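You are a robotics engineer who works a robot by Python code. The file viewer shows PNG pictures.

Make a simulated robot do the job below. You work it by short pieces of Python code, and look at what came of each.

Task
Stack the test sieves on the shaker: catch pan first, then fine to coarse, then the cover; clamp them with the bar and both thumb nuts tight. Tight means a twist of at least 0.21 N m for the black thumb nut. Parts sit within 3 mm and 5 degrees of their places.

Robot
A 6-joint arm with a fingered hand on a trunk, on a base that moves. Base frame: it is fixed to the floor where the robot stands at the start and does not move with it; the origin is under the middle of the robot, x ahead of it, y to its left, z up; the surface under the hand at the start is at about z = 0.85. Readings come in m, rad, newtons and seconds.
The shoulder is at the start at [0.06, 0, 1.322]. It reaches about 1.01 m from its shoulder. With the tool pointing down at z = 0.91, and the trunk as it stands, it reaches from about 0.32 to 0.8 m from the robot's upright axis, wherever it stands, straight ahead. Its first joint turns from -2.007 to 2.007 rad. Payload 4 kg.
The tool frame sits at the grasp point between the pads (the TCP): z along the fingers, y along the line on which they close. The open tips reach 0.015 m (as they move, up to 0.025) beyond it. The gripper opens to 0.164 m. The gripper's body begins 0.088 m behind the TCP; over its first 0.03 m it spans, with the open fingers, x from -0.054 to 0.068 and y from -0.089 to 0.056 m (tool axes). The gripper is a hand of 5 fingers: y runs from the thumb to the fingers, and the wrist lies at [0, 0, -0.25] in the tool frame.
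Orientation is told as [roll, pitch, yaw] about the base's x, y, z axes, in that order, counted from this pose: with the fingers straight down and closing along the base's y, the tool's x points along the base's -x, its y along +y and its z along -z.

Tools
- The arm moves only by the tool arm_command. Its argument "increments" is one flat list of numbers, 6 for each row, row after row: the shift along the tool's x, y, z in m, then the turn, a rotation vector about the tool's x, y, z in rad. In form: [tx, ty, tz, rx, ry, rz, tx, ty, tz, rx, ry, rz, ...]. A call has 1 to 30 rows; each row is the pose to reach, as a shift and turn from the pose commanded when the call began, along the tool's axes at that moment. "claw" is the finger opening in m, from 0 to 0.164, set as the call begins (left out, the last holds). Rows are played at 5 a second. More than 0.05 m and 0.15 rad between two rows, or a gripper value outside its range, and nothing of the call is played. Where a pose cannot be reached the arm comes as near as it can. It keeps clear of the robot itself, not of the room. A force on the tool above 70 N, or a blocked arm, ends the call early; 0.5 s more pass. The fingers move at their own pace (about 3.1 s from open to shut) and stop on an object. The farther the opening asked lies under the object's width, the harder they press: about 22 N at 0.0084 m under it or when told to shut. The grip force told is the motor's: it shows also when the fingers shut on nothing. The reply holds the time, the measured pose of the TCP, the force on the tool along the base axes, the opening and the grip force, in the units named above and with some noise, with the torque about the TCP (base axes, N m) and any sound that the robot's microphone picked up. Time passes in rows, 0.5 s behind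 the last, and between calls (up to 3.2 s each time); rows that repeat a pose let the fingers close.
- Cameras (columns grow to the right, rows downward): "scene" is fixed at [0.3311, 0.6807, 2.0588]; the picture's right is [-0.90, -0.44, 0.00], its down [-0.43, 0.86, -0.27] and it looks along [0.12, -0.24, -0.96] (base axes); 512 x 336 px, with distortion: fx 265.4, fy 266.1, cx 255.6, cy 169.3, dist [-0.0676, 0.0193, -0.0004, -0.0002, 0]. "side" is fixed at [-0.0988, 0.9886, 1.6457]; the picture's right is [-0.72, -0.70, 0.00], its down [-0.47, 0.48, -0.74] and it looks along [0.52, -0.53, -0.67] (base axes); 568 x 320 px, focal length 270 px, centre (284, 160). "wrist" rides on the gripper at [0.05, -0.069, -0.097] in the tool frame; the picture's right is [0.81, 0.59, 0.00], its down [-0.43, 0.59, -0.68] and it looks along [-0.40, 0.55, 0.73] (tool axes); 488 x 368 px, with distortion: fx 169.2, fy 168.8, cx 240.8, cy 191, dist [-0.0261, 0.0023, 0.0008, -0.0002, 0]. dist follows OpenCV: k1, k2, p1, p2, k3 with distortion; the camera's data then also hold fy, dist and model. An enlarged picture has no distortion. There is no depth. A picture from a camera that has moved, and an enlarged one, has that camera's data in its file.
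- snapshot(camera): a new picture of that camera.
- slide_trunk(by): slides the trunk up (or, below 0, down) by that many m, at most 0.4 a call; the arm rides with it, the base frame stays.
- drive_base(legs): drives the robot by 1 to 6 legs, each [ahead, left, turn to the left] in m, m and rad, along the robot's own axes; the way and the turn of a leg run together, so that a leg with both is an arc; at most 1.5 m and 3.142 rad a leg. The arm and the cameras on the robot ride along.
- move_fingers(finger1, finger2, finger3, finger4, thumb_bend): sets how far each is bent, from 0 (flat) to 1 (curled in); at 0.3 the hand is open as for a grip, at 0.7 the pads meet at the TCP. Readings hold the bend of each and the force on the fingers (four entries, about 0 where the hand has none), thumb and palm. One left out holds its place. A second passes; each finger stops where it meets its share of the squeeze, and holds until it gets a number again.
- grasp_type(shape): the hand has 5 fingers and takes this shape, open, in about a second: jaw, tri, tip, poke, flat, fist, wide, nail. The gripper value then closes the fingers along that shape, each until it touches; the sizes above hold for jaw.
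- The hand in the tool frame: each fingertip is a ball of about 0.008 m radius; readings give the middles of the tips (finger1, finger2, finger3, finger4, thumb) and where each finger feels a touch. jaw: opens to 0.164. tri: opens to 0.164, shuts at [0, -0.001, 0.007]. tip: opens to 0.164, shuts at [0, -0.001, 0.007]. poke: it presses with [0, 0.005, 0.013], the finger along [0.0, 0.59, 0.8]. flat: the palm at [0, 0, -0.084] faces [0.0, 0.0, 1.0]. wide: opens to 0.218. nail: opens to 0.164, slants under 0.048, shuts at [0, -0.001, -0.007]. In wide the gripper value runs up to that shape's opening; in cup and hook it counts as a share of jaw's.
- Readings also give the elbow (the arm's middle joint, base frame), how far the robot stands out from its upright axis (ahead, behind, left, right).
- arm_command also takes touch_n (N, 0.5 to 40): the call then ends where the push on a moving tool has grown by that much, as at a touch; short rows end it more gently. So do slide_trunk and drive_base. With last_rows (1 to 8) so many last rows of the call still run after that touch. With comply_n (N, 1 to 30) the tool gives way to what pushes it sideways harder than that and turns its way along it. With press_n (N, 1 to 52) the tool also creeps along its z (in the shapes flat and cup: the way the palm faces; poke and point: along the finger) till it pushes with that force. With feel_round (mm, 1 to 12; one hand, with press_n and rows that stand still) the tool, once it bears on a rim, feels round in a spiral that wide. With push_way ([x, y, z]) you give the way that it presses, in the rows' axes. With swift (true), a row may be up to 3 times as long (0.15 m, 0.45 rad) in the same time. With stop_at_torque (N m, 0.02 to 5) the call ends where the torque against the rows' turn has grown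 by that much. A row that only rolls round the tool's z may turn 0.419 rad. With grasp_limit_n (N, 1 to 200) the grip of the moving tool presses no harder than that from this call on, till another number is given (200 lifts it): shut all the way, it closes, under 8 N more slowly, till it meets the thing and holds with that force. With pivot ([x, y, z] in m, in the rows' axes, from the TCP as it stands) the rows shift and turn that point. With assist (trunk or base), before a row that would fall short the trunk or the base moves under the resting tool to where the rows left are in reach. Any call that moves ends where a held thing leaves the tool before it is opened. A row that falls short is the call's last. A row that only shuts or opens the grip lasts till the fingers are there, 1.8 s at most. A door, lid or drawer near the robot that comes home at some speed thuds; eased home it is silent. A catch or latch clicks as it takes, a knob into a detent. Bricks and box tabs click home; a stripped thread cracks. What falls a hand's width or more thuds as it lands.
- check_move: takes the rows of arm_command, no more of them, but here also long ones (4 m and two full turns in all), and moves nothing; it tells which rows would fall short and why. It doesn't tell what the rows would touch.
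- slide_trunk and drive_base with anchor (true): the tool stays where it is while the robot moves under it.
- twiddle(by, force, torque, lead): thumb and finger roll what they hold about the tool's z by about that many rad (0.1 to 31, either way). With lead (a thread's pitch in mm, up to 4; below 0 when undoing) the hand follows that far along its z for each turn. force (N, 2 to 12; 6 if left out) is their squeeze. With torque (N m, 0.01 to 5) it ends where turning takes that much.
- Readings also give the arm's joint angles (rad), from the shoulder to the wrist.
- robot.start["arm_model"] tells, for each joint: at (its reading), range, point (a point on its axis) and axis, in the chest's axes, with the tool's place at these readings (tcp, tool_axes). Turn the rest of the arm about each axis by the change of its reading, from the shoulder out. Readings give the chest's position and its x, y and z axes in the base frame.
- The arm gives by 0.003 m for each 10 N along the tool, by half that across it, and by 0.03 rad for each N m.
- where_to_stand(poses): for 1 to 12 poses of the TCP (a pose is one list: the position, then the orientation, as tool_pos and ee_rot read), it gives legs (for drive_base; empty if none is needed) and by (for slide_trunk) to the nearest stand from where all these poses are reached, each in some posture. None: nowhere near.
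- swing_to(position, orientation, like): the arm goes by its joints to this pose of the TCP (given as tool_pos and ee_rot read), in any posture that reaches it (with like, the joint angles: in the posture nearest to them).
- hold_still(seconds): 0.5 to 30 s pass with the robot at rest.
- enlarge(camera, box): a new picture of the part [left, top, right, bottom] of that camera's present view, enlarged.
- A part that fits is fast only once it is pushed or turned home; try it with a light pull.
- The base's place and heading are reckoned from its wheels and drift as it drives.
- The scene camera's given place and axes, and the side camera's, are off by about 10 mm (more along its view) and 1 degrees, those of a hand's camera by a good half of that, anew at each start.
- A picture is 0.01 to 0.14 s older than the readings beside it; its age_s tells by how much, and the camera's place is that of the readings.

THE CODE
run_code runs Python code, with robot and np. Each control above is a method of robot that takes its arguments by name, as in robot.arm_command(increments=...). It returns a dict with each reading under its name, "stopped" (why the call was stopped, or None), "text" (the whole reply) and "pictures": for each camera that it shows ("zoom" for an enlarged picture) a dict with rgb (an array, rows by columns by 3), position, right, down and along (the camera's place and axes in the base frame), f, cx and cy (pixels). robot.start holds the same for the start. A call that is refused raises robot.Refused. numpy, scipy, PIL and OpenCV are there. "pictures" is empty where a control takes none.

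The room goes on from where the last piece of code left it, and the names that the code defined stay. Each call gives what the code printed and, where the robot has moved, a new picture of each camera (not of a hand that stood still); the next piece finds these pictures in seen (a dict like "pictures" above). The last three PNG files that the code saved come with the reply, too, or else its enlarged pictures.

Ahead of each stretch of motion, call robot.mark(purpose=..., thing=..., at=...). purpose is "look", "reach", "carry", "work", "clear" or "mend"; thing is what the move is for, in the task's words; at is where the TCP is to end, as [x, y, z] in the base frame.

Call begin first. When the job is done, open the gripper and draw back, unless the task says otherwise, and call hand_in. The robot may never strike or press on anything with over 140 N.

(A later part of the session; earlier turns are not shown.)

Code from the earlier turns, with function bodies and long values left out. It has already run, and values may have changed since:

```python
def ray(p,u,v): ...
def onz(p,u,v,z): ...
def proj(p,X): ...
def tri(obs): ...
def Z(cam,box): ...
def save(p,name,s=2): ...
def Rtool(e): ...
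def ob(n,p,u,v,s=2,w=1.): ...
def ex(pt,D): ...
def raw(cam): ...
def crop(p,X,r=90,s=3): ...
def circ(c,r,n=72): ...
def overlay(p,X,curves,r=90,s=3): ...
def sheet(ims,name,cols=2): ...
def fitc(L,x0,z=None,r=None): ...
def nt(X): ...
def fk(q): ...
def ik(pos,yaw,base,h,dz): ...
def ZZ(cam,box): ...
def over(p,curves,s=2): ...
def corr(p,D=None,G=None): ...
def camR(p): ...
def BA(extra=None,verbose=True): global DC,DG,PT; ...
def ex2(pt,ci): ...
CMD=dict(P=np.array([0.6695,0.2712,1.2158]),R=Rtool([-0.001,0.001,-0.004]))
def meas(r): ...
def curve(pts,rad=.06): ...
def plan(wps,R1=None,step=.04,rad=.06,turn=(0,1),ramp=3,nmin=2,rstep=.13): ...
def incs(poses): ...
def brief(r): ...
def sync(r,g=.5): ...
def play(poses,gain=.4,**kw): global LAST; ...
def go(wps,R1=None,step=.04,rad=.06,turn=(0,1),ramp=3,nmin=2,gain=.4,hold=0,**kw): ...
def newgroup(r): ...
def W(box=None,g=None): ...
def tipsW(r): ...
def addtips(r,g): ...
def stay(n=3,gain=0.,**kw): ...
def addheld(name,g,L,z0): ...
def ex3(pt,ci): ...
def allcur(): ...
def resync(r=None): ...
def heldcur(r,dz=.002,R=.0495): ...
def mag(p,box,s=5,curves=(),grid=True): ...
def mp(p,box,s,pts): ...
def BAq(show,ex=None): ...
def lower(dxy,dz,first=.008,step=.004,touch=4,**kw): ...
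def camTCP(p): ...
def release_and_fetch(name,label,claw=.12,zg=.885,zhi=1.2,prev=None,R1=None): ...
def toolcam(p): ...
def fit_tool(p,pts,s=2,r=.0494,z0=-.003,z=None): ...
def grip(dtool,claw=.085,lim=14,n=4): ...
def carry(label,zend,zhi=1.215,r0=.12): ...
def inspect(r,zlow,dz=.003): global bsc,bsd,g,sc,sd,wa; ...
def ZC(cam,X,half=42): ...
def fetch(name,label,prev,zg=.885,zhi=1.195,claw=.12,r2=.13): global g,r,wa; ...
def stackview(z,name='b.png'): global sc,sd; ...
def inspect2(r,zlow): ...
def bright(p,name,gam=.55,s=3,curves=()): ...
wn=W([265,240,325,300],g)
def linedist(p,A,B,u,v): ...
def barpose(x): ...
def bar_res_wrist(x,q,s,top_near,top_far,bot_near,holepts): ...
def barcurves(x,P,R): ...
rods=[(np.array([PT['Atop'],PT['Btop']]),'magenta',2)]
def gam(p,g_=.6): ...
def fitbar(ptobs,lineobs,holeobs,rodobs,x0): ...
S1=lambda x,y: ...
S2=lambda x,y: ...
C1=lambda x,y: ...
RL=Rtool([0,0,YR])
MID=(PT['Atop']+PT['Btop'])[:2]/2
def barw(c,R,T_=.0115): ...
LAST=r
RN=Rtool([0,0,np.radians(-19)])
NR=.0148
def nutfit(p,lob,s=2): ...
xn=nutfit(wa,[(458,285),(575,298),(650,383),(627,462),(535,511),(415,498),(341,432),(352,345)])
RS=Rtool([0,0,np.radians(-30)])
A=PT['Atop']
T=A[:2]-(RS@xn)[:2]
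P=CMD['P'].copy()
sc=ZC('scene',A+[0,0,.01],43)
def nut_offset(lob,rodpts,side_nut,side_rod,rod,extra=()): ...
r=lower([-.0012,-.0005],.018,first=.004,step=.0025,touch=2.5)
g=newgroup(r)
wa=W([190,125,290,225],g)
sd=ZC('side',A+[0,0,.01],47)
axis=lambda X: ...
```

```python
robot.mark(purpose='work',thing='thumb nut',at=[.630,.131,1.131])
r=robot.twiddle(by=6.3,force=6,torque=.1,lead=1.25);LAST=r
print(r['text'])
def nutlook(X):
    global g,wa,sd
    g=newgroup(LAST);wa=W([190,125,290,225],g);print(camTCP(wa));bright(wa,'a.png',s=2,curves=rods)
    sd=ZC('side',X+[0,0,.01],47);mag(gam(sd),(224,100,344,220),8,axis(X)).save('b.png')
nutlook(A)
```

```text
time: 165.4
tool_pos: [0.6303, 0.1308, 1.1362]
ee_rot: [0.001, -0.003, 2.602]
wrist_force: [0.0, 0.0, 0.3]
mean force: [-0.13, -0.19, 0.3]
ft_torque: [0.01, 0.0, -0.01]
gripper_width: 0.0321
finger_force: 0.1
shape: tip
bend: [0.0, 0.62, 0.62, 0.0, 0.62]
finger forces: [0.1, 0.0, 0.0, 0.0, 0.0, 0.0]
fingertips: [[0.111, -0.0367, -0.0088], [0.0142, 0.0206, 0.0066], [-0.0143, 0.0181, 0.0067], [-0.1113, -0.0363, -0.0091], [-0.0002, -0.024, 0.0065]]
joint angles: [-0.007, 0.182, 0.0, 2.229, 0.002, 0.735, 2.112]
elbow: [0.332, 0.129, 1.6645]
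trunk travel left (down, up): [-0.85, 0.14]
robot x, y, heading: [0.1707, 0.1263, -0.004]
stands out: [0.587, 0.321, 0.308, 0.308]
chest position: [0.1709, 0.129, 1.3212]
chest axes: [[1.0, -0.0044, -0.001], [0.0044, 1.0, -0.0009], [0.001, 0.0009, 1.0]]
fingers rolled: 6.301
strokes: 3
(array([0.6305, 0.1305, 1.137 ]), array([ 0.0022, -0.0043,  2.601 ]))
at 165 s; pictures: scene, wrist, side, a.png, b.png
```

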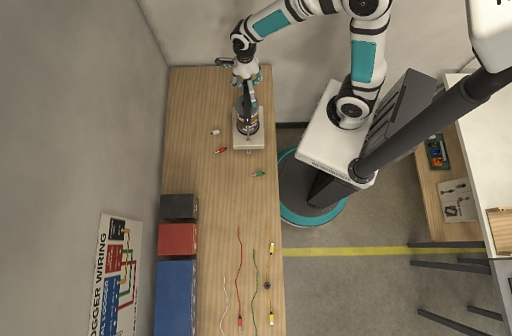

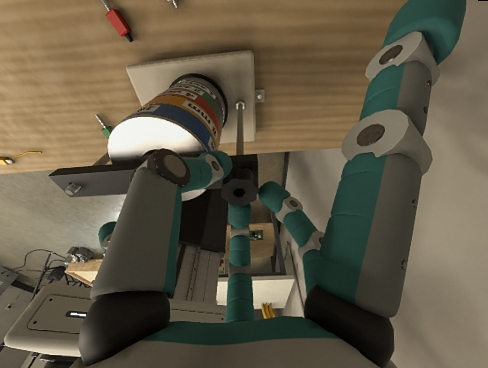

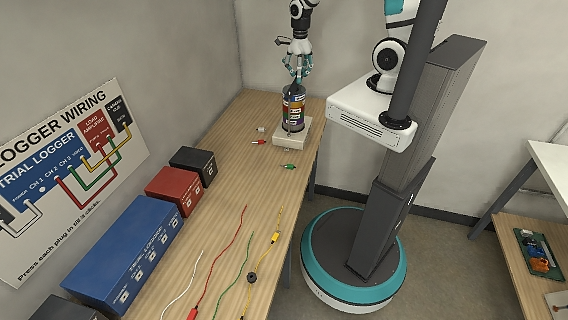

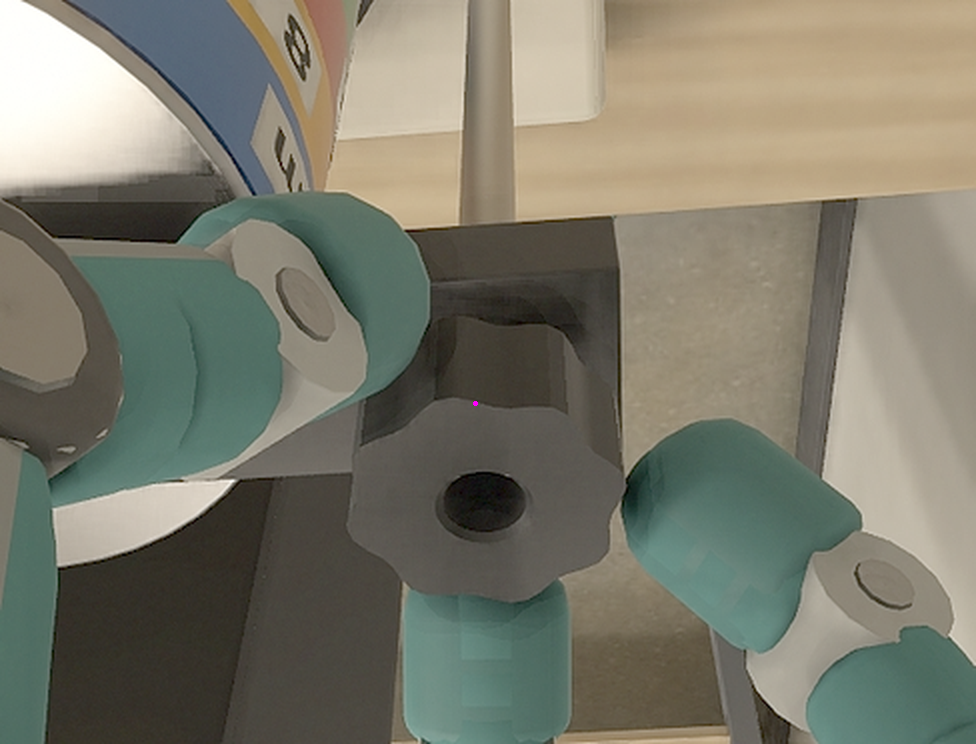

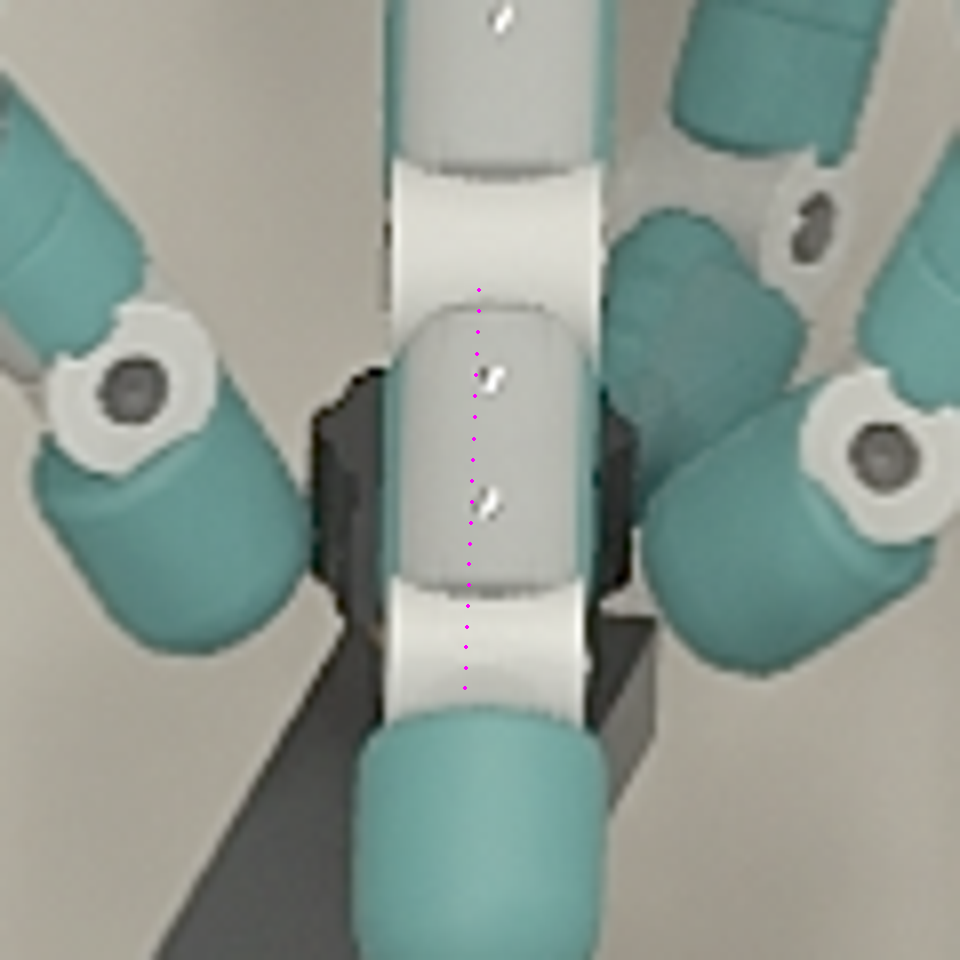

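```python
def nutheight(lob,X):
    xn=nutfit(wa,lob);q=corr(wa)
    cx=np.mean([onz(corr(toolcam(wa)),u/2,v/2,xn[2]) for u,v in lob],0)
    Pc,ec=camTCP(wa);print('nut top world',Pc+Rtool(ec)@xn,meas(LAST)[0]+Rtool(ec)@xn);return xn
xn=nutheight([(448,398),(560,410),(622,480),(608,560),(520,600),(415,592),(349,532),(357,450)],A)
# nut's height from the close view on the bench
qn=corr(wn);N=PT['nut1']
for nm,u,v in(('hub bottom near',470,183),('knob bottom near',492,213),('top near',520,364)):
    o,d=ray(qn,u/2,v/2);rr={'hub bottom near':.008}.get(nm,.0148);dist=np.linalg.norm((N-o)[:2])-rr;print(nm,(o+d*dist/np.linalg.norm(d[:2]))[2])
CMD['P'],CMD['R']=meas(r)
print(robot.check_move(increments=[0,0,0,0,0,-2.4,0,0,0,0,0,-4.85])['text'])
```

```text
nut top in tool [ 0.0002 -0.0006 -0.0005  0.0148] [-0.   0.  -0.3  0.5 -0.3  0.1 -0.1  0.1]
nut top world [0.631  0.131  1.1374] [0.6308 0.1312 1.1367]
hub bottom near 0.8475252985094978
knob bottom near 0.8539432100445398
top near 0.8677500911500879
every row is in reach
fingertips at the last pose, as now bent (base frame): [[0.62, 0.015, 1.145], [0.606, 0.127, 1.129], [0.618, 0.152, 1.13], [0.707, 0.22, 1.145], [0.652, 0.122, 1.13]]
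at 165 s; pictures: scene, wrist, side
```

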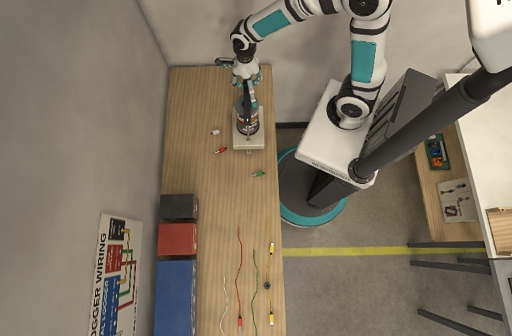

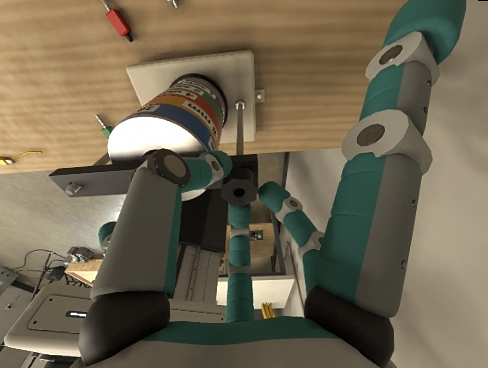

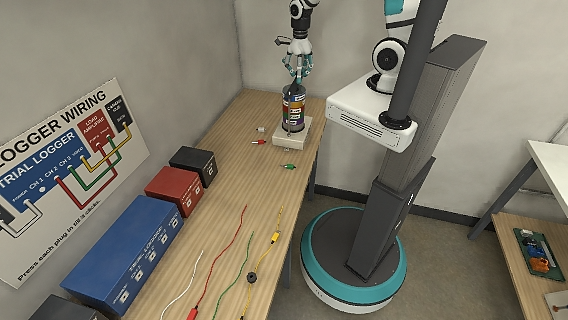

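```python
def ease(total,vmax,ramp=1.6):
    for n in range(1,40):
        k=np.arange(n)+.5;v=np.sin(np.minimum(1,np.minimum(k,n-k)/ramp)*np.pi/2);u=np.cumsum(v)/v.sum()
        if np.diff(np.r_[0,u]).max()*abs(total)<=vmax: return u*total
def raw(rows,**kw):
    global LAST,r
    r=robot.arm_command(increments=[float(x) for row in rows for x in row],**kw);LAST=r;CMD['P'],CMD['R']=meas(r)
    print('t',r['time'],'q7',r['joint angles'][6],end=' ');brief(r);return r
def unwind(q7=-2.8,claw=.037,wait=1,dz=0):
    a=q7-LAST['joint angles'][6]
    return raw([[0]*6]*wait+[[0,0,dz*x/a,0,0,x] for x in ease(a,.41)],claw=claw)
def stroke(a,torque=.08,vmax=.41,lim=8,wait=2,lead=.00125):
    return raw([[0]*6]*wait+[[0,0,x*lead/2/np.pi,0,0,x] for x in ease(a,vmax)],claw=.012,grasp_limit_n=lim,stop_at_torque=torque)
unwind(wait=0)
stroke(5.6)
nutlook(A)
```

```text
t 168.7 q7 -2.805 pos [0.6305, 0.1305, 1.1359] rot [0.006, -0.001, 1.234] F [-0.6, -0.6, -0.8] T [-0.01, -0.02, 0.04] w 0.0383 ff 0.1 [0.1, 0.0, 0.1, 0.0, 0.0, 0.1] stopped: None
   > joints allow a turn about the tool's z of: [5.76, -0.175]
t 173.2 q7 2.805 pos [0.6318, 0.1319, 1.1348] rot [0.006, -0.002, 1.91] F [2.4, 0.6, 0.0] T [0.02, -0.03, -0.01] w 0.0274 ff 8.1 [0.0, 2.4, 3.3, 0.1, 6.2, 0.0] stopped: None
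   > touch: [-, [0.0084, 0.0111, 0.0061], [-0.0077, 0.0129, 0.0061], -, [-0.0016, -0.0141, 0.0063]]
   > joints allow a turn about the tool's z of: [0.175, -5.76]
(array([0.6321, 0.1322, 1.1338]), array([ 0.0059, -0.0026,  1.9114]))
at 173 s; pictures: scene, wrist, side, a.png, b.png
```

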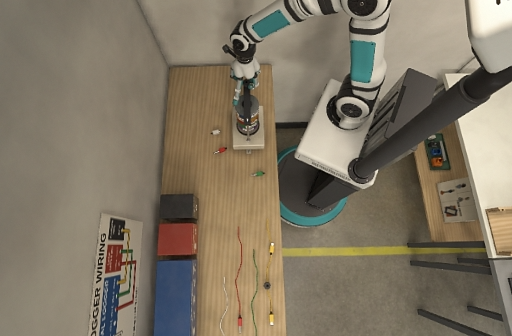

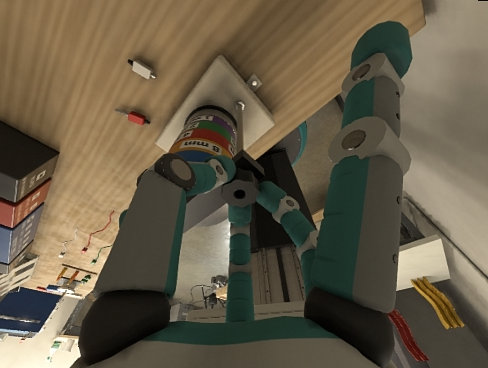

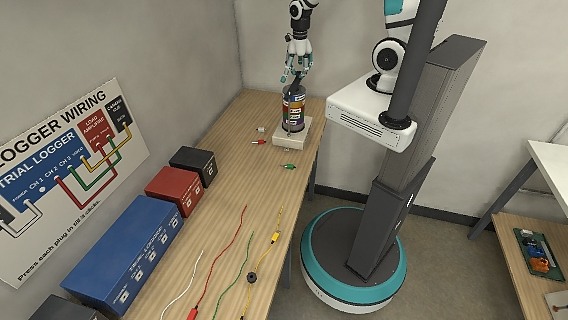

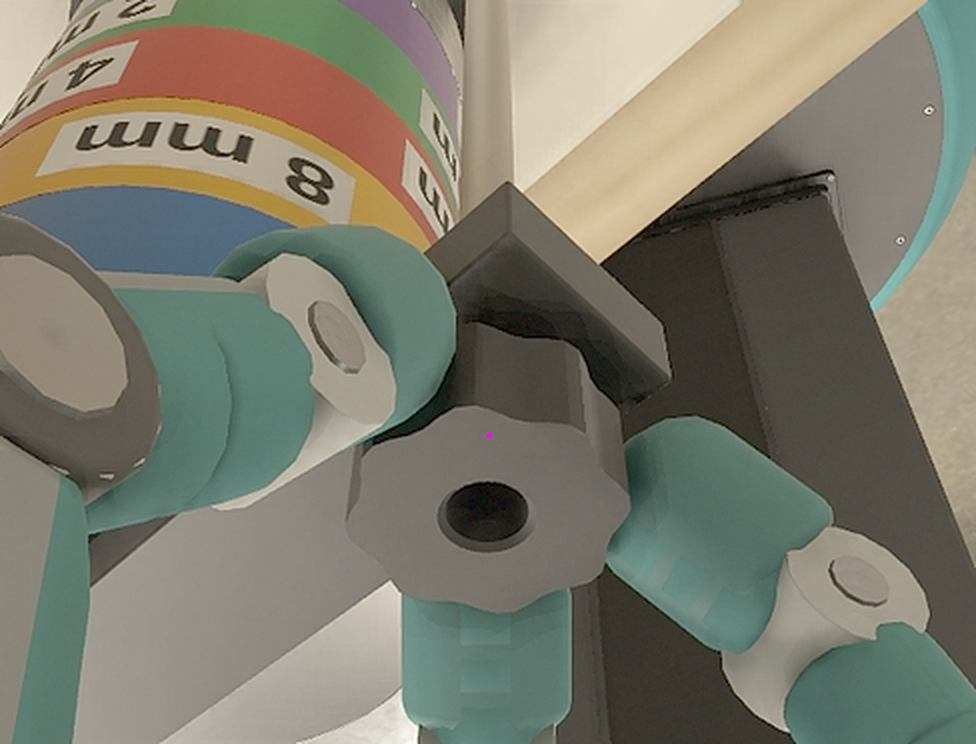

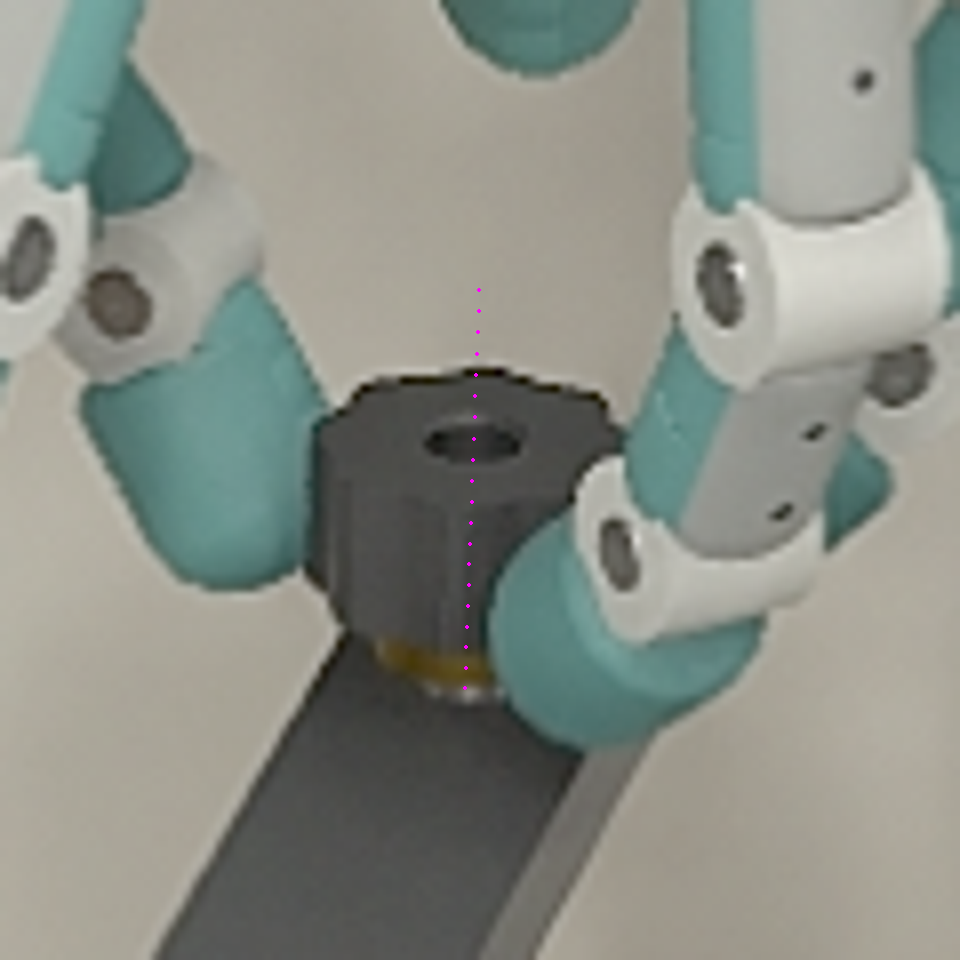

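```python
for i in range(2):
    unwind(wait=2);stroke(5.6)
    if r['stopped']: break
def nutlook2(X):
    global g,wa,sd
    g=newgroup(LAST)
    sd=ZC('side',X+[0,0,.01],47);sd2=ZC('side',np.r_[MID,1.11],47)
    mag(gam(sd),(244,130,324,210),12,axis(X)).save('b.png');mag(gam(sd2),(200,60,380,270),5,barw(np.r_[MID,1.1113],RL)).save('a.png')
nutlook2(A)
```

```text
t 177.9 q7 -2.803 pos [0.6286, 0.1312, 1.1359] rot [0.006, 0.002, 1.236] F [-0.1, -0.9, -0.2] T [0.01, 0.03, 0.0] w 0.0384 ff 0.0 [0.0, 0.0, 0.1, 0.1, 0.0, 0.1] stopped: None
   > joints allow a turn about the tool's z of: [5.76, -0.175]
t 182.6 q7 2.796 pos [0.63, 0.132, 1.1346] rot [-0.001, -0.001, 1.914] F [1.3, -0.2, 0.1] T [-0.02, -0.01, 0.01] w 0.0275 ff 7.9 [0.0, 2.7, 3.8, 0.0, 6.8, 0.1] stopped: None
   > touch: [-, [0.0086, 0.0116, 0.0043], [-0.0083, 0.0131, 0.0062], -, [-0.0017, -0.0135, 0.0058]]
   > joints allow a turn about the tool's z of: [0.175, -5.76]
t 187.4 q7 -2.798 pos [0.6295, 0.1311, 1.1323] rot [0.003, 0.001, 1.229] F [-0.2, 0.5, -0.5] T [0.0, -0.02, -0.01] w 0.0367 ff 0.1 [0.1, 0.2, 0.0, 0.1, 0.0, 0.0] stopped: None
   > joints allow a turn about the tool's z of: [5.76, -0.175]
t 192.4 q7 2.791 pos [0.6299, 0.132, 1.1324] rot [0.002, -0.005, 1.918] F [3.4, -2.8, 0.0] T [-0.02, -0.06, -0.01] w 0.0234 ff 8.1 [0.0, 4.2, 4.1, 0.1, 8.9, 0.0] stopped: None
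   > touch: [-, [0.0085, 0.0112, 0.0058], [-0.0093, 0.0116, 0.005], -, [-0.0003, -0.0151, 0.0072]]
   > joints allow a turn about the tool's z of: [0.175, -5.76]
at 192 s; pictures: scene, wrist, side, b.png, a.png
```

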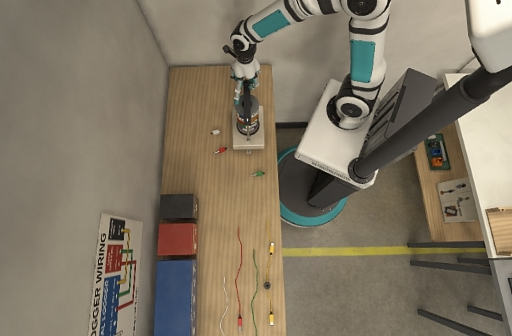

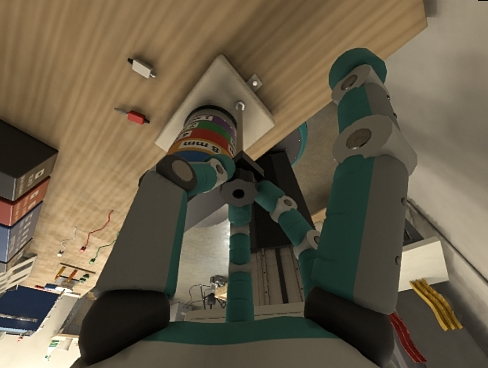

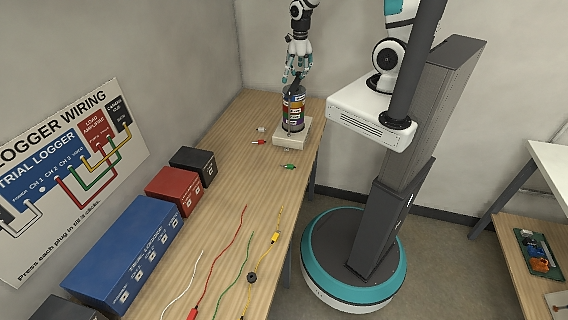

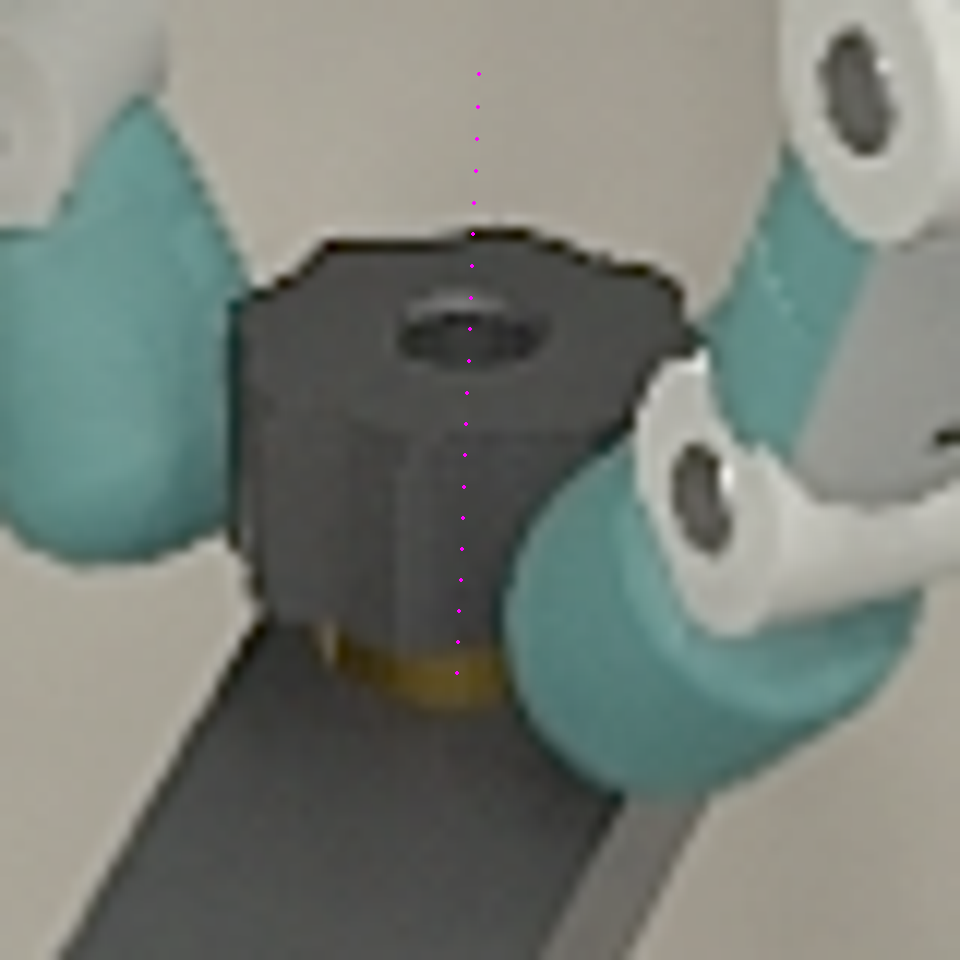

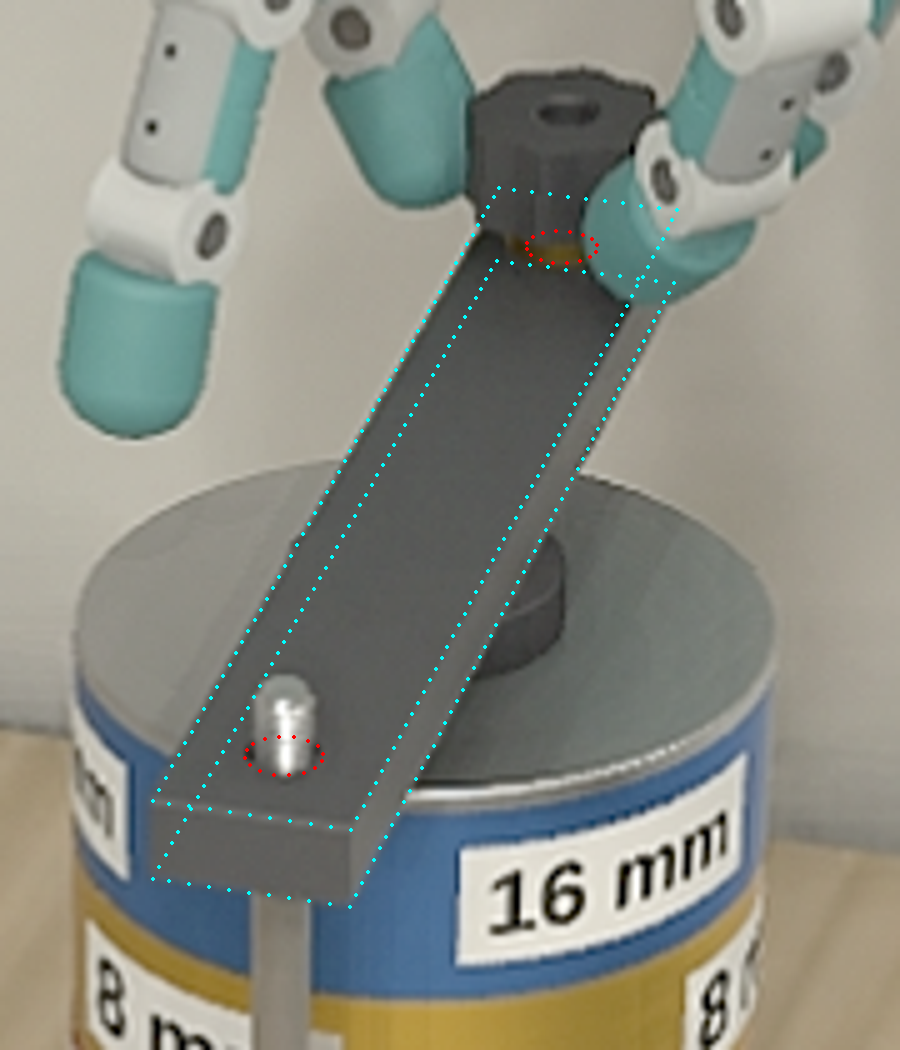

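```python
def unwind(q7=-2.8,claw=.037,wait=2,dw=(0,0,0)):
    a=q7-LAST['joint angles'][6];dt=meas(LAST)[1].T@np.array(dw,float)
    return raw([[0]*6]*wait+[[*(dt*x/a),0,0,x] for x in ease(a,.41)],claw=claw)
unwind(dw=(.0007,-.0003,0))
stroke(4.4,torque=.08,vmax=.25)
nutlook2(A)
```

```text
t 197.0 q7 -2.796 pos [0.629, 0.1317, 1.134] rot [0.009, 0.001, 1.224] F [-0.7, -1.2, -0.5] T [-0.02, 0.03, -0.02] w 0.037 ff 0.1 [0.0, 0.0, 0.0, 0.1, 0.0, 0.1] stopped: None
   > joints allow a turn about the tool's z of: [5.76, -0.175]
t 202.2 q7 1.618 pos [0.6309, 0.1314, 1.1314] rot [0.003, -0.006, 3.106] F [4.0, -3.2, -0.4] T [0.0, -0.01, 0.01] w 0.0243 ff 8.3 [0.0, 4.8, 5.9, 0.1, 7.5, 0.1] stopped: None
   > touch: [-, [0.0095, 0.0099, 0.0066], [-0.0089, 0.0121, 0.0069], -, [-0.0005, -0.0151, 0.0063]]
   > joints allow a turn about the tool's z of: [1.396, -4.538]
at 202 s; pictures: scene, wrist, side, b.png, a.png
```

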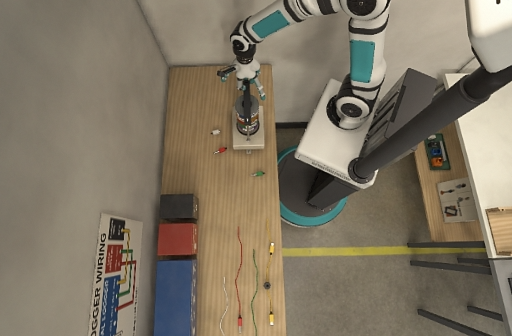

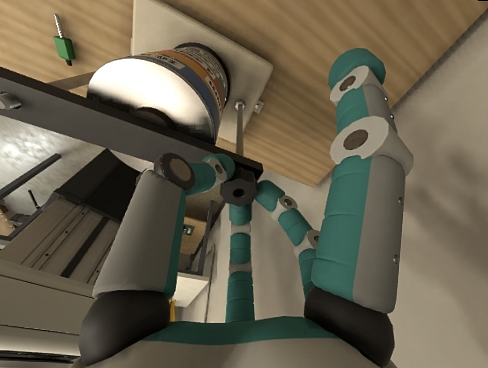

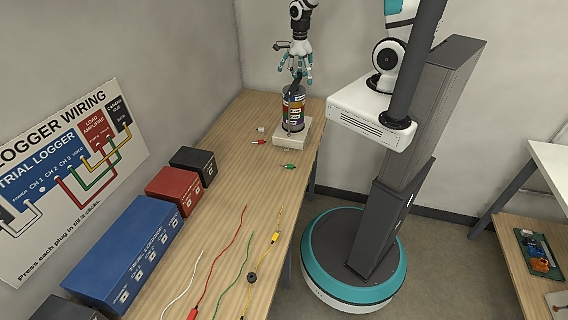

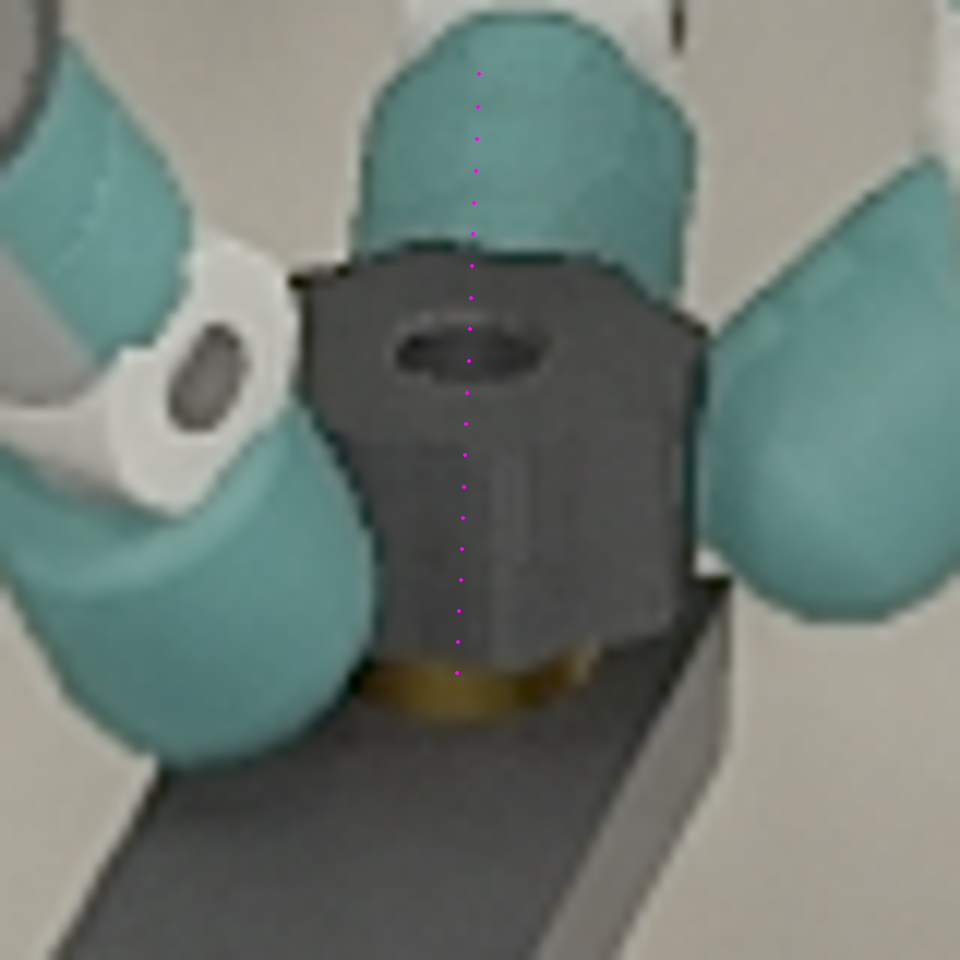

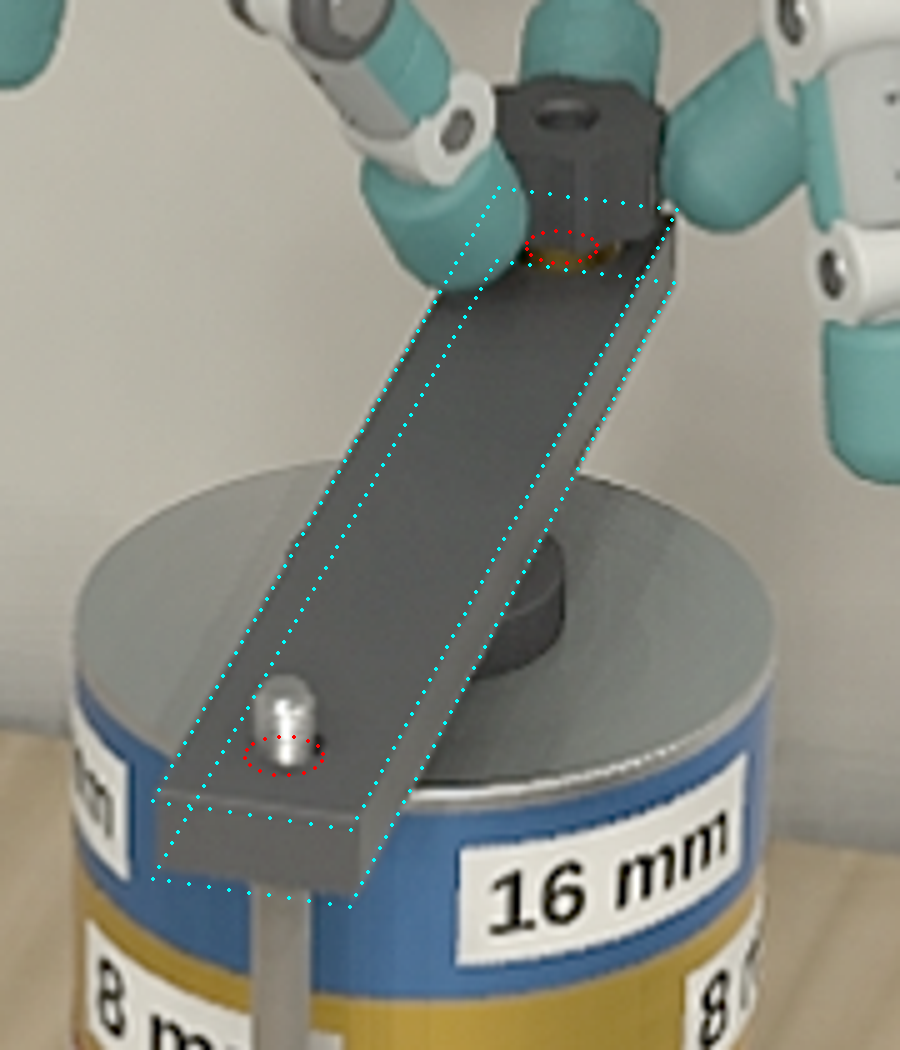

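```python
robot.mark(purpose='mend',thing='thumb nut',at=[.631,.1314,1.132])
raw([[0,0,x*.00125/2/np.pi,0,0,x] for x in ease(-4.0,.41)])
nutlook2(A)
print(PT['nut2'])
```

```text
t 204.7 q7 -2.393 pos [0.63, 0.1314, 1.1341] rot [0.003, 0.003, 0.823] F [-2.8, 0.4, -0.4] T [0.02, 0.0, -0.07] w 0.0236 ff 8.0 [0.0, 4.2, 5.9, 0.0, 8.0, 0.1] stopped: None
   > touch: [-, [0.0077, 0.0106, 0.0071], [-0.0106, 0.0107, 0.0065], -, [-0.0019, -0.0154, 0.0072]]
   > joints allow a turn about the tool's z of: [5.411, -0.524]
[0.2104 0.8082 0.868 ]
at 205 s; pictures: scene, wrist, side, b.png, a.png
```

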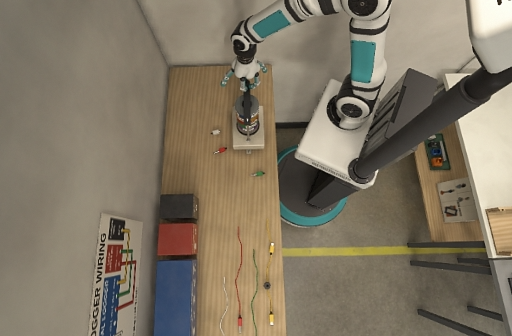

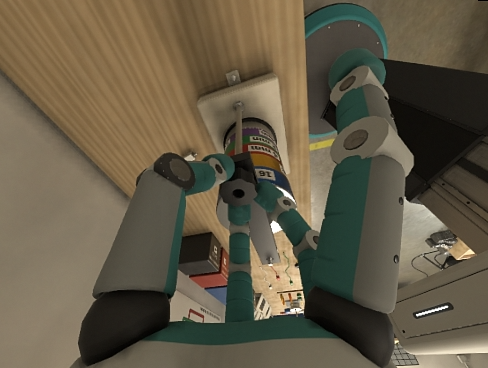

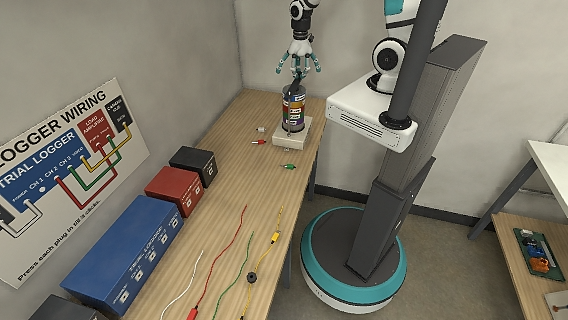

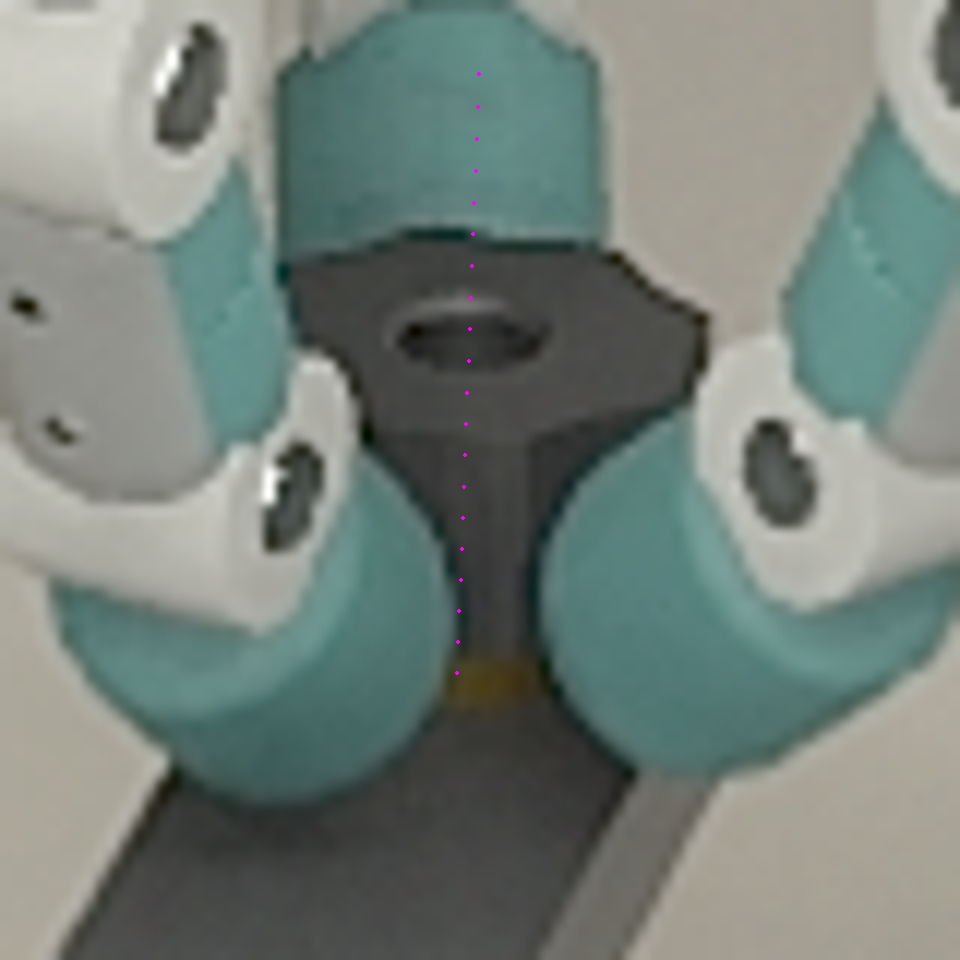

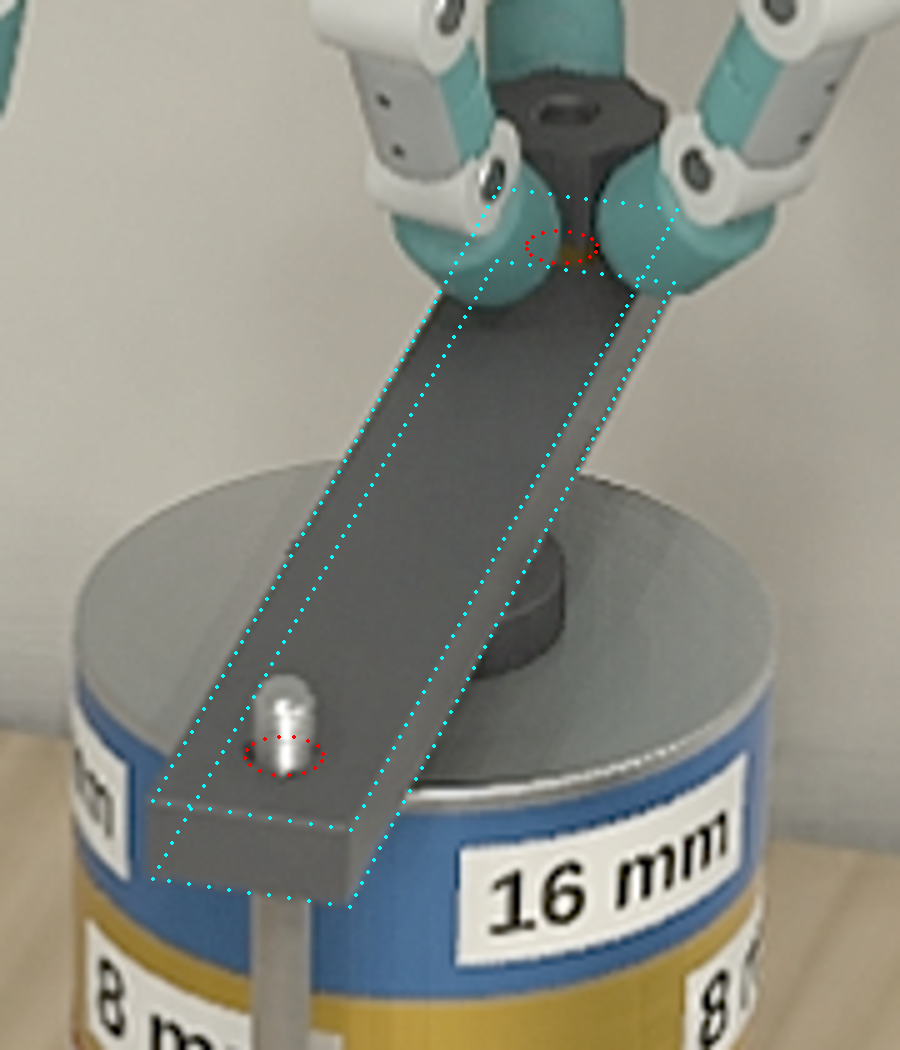

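```python
CMD['P']=meas(LAST)[0]*.5+np.array([.6305,.1314,1.1328])*.5;CMD['R']=Rtool([.002,.001,.823])
P=CMD['P'].copy();N2=PT['nut2'][:2]
robot.mark(purpose='clear',thing='thumb nut',at=[float(x) for x in P])
r=stay(2,claw=.046)
robot.mark(purpose='reach',thing='second thumb nut',at=[*N2,.869])
ps=plan([[P[0],P[1],1.185],[.52,.42,1.185],[*N2,1.06],[*N2,.897]],RN,step=.046,rad=[.03,.2,.12],ramp=3.5,turn=(.08,.8))
print(len(ps),robot.check_move(increments=incs(ps))['text'])
r=play(ps)
print(r['fingertips'],r['bend'],r['joint angles'])
g=newgroup(r);wa=W([190,125,290,215],g);print(camTCP(wa))
bright(wa,'a.png',s=2,curves=[(circ(PT['nut2'],.0148,36),'red',1),(PT['nut2'][None],'magenta',2)])
sd=ZC('side',np.r_[N2,.90],70);save(sd,'b.png')
```

```text
err mm [ 0.   0.3 -1.3] pos [0.6303, 0.1317, 1.1321] rot [0.001, 0.004, 0.82] F [0.7, -0.3, 0.7] T [0.01, -0.01, 0.03] w 0.0465 ff 0.2 [0.0, 0.0, 0.1, 0.0, 0.0, 0.0] stopped: None
   > mean force: [-0.58, 0.15, 0.12]
   > joints allow a turn about the tool's z of: [5.411, -0.524]
24 every row is in reach
fingertips at the last pose, as now bent (base frame): [[0.094, 0.811, 0.908], [0.203, 0.838, 0.891], [0.238, 0.826, 0.891], [0.303, 0.74, 0.904], [0.201, 0.779, 0.89]]
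err mm [3.4 1.  0.7] pos [0.2138, 0.8092, 0.8977] rot [0.0, 0.0, -0.335] F [-0.4, 0.0, 0.0] T [0.01, 0.03, 0.0] w 0.0467 ff 0.0 [0.0, 0.0, 0.1, 0.0, 0.0, 0.0] stopped: None
   > joints allow a turn about the tool's z of: [2.618, -3.316]
[[0.1127, -0.0366, -0.0106], [0.0178, 0.0253, 0.0057], [-0.0191, 0.0254, 0.0065], [-0.108, -0.0349, -0.0074], [0.0, -0.0315, 0.007]] [0.0, 0.59, 0.59, 0.08, 0.59] [-1.599, 1.271, 0.0, 1.028, 0.003, 0.838, 0.358]
(array([0.2124, 0.8092, 0.896 ]), array([ 0.0004,  0.0017, -0.3332]))
at 213 s; pictures: scene, wrist, side, a.png, b.png
```

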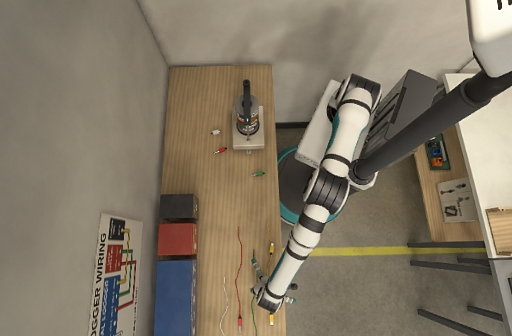

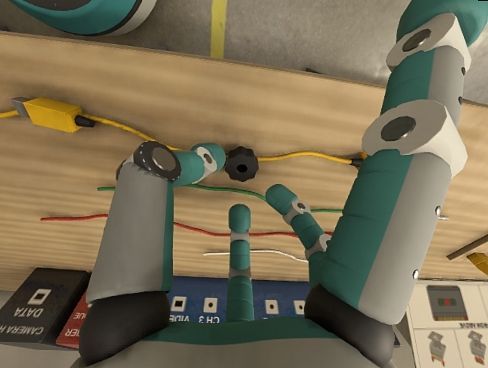

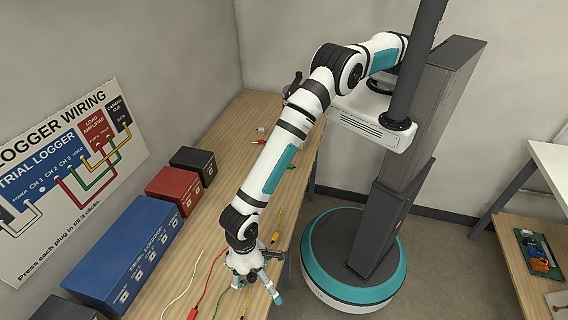

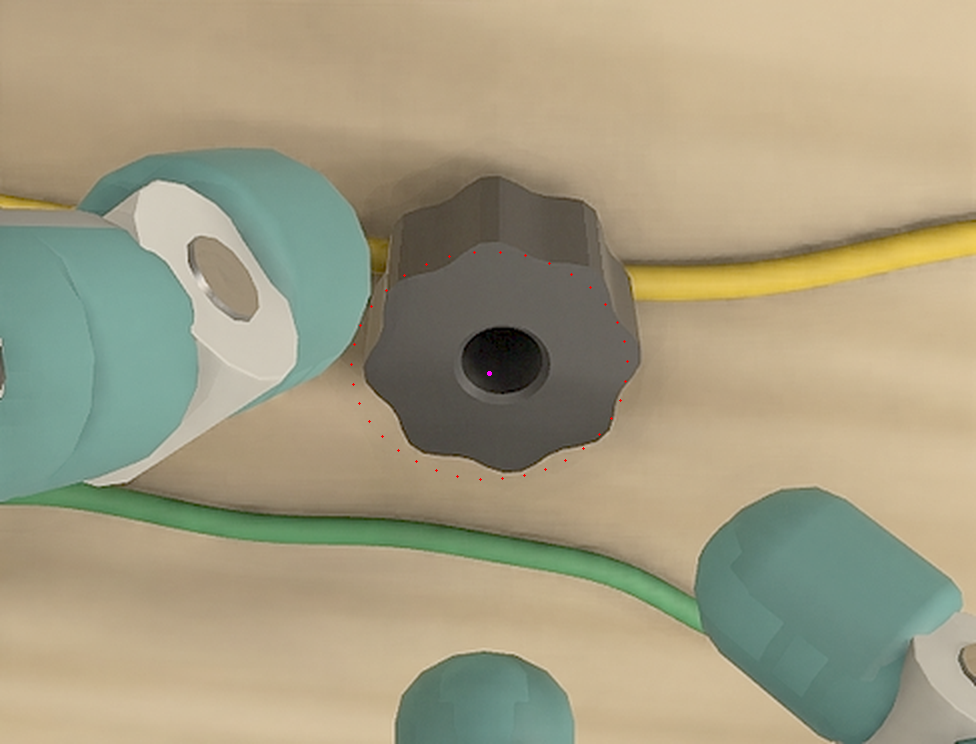

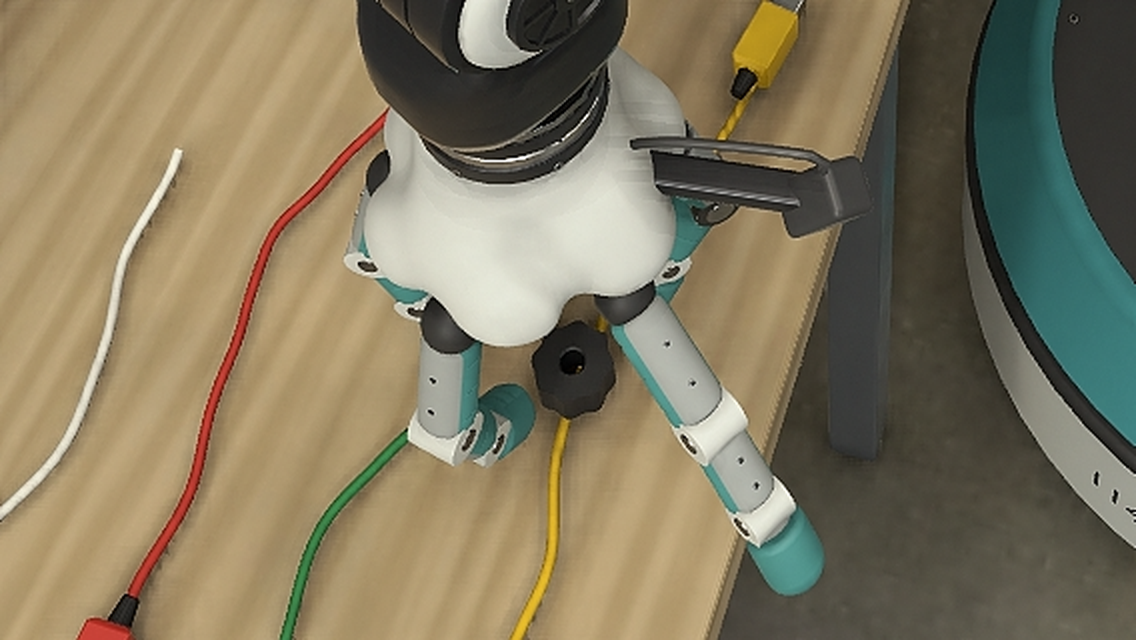

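```python
lob=[(495,242),(593,266),(640,354),(604,437),(510,472),(413,447),(365,367),(393,277)]
x,e=fitc([(toolcam(wa),u/2,v/2) for u,v in lob],np.array([0,0,.028,NR]),r=NR);print(x,e)
zt=.0285;x=onz(corr(toolcam(wa)),503/2,363/2,zt);print(x)
d=CMD['R']@np.array([x[0]+.0002,x[1],0]);P=CMD['P'].copy()
r=go([P+d+[0,0,-.009],P+d+[0,0,-.0275]],step=.009,rad=.005,ramp=1.5,gain=0)
r=stay(4,claw=.012,grasp_limit_n=10)
print(r['fingertips'],r['bend'])
g=newgroup(r);wa=W([190,145,290,235],g);print(camTCP(wa));bright(wa,'a.png',s=2)
```

```text
[ 0.0038 -0.0026  0.0266  0.0148] [-0.3  0.1 -0.2  0.2 -0.   0.  -0.3  0.4]
[ 0.0032 -0.0016  0.0285]
err mm [-0.1  0.7 -0.7] pos [0.2079, 0.8089, 0.8691] rot [0.0, 0.0, -0.335] F [-0.5, -0.4, 0.2] T [-0.01, 0.01, -0.02] w 0.0467 ff 0.1 [0.1, 0.0, 0.0, 0.0, 0.0, 0.0] stopped: None
   > joints allow a turn about the tool's z of: [2.618, -3.316]
err mm [-0.1  0.4 -0.7] pos [0.2079, 0.8086, 0.8691] rot [0.0, 0.0, -0.335] F [-0.5, 0.8, -0.4] T [-0.01, 0.01, -0.01] w 0.0235 ff 9.7 [0.1, 6.1, 6.2, 0.1, 9.8, 0.0] stopped: None
   > mean force: [0.11, 0.01, 0.33]
   > touch: [-, [0.0091, 0.0121, 0.0063], [-0.0081, 0.0128, 0.0065], -, [-0.0004, -0.0132, 0.0065]]
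   > joints allow a turn about the tool's z of: [2.618, -3.316]
[[0.0918, -0.0298, 0.0041], [0.0114, 0.0162, 0.0064], [-0.0118, 0.0171, 0.007], [-0.0934, -0.0307, 0.0034], [-0.0005, -0.0195, 0.0051]] [0.25, 0.64, 0.64, 0.23, 0.64]
(array([0.2075, 0.8076, 0.8696]), array([ 0.001 ,  0.0017, -0.3333]))
at 216 s; pictures: scene, wrist, side, a.png
```

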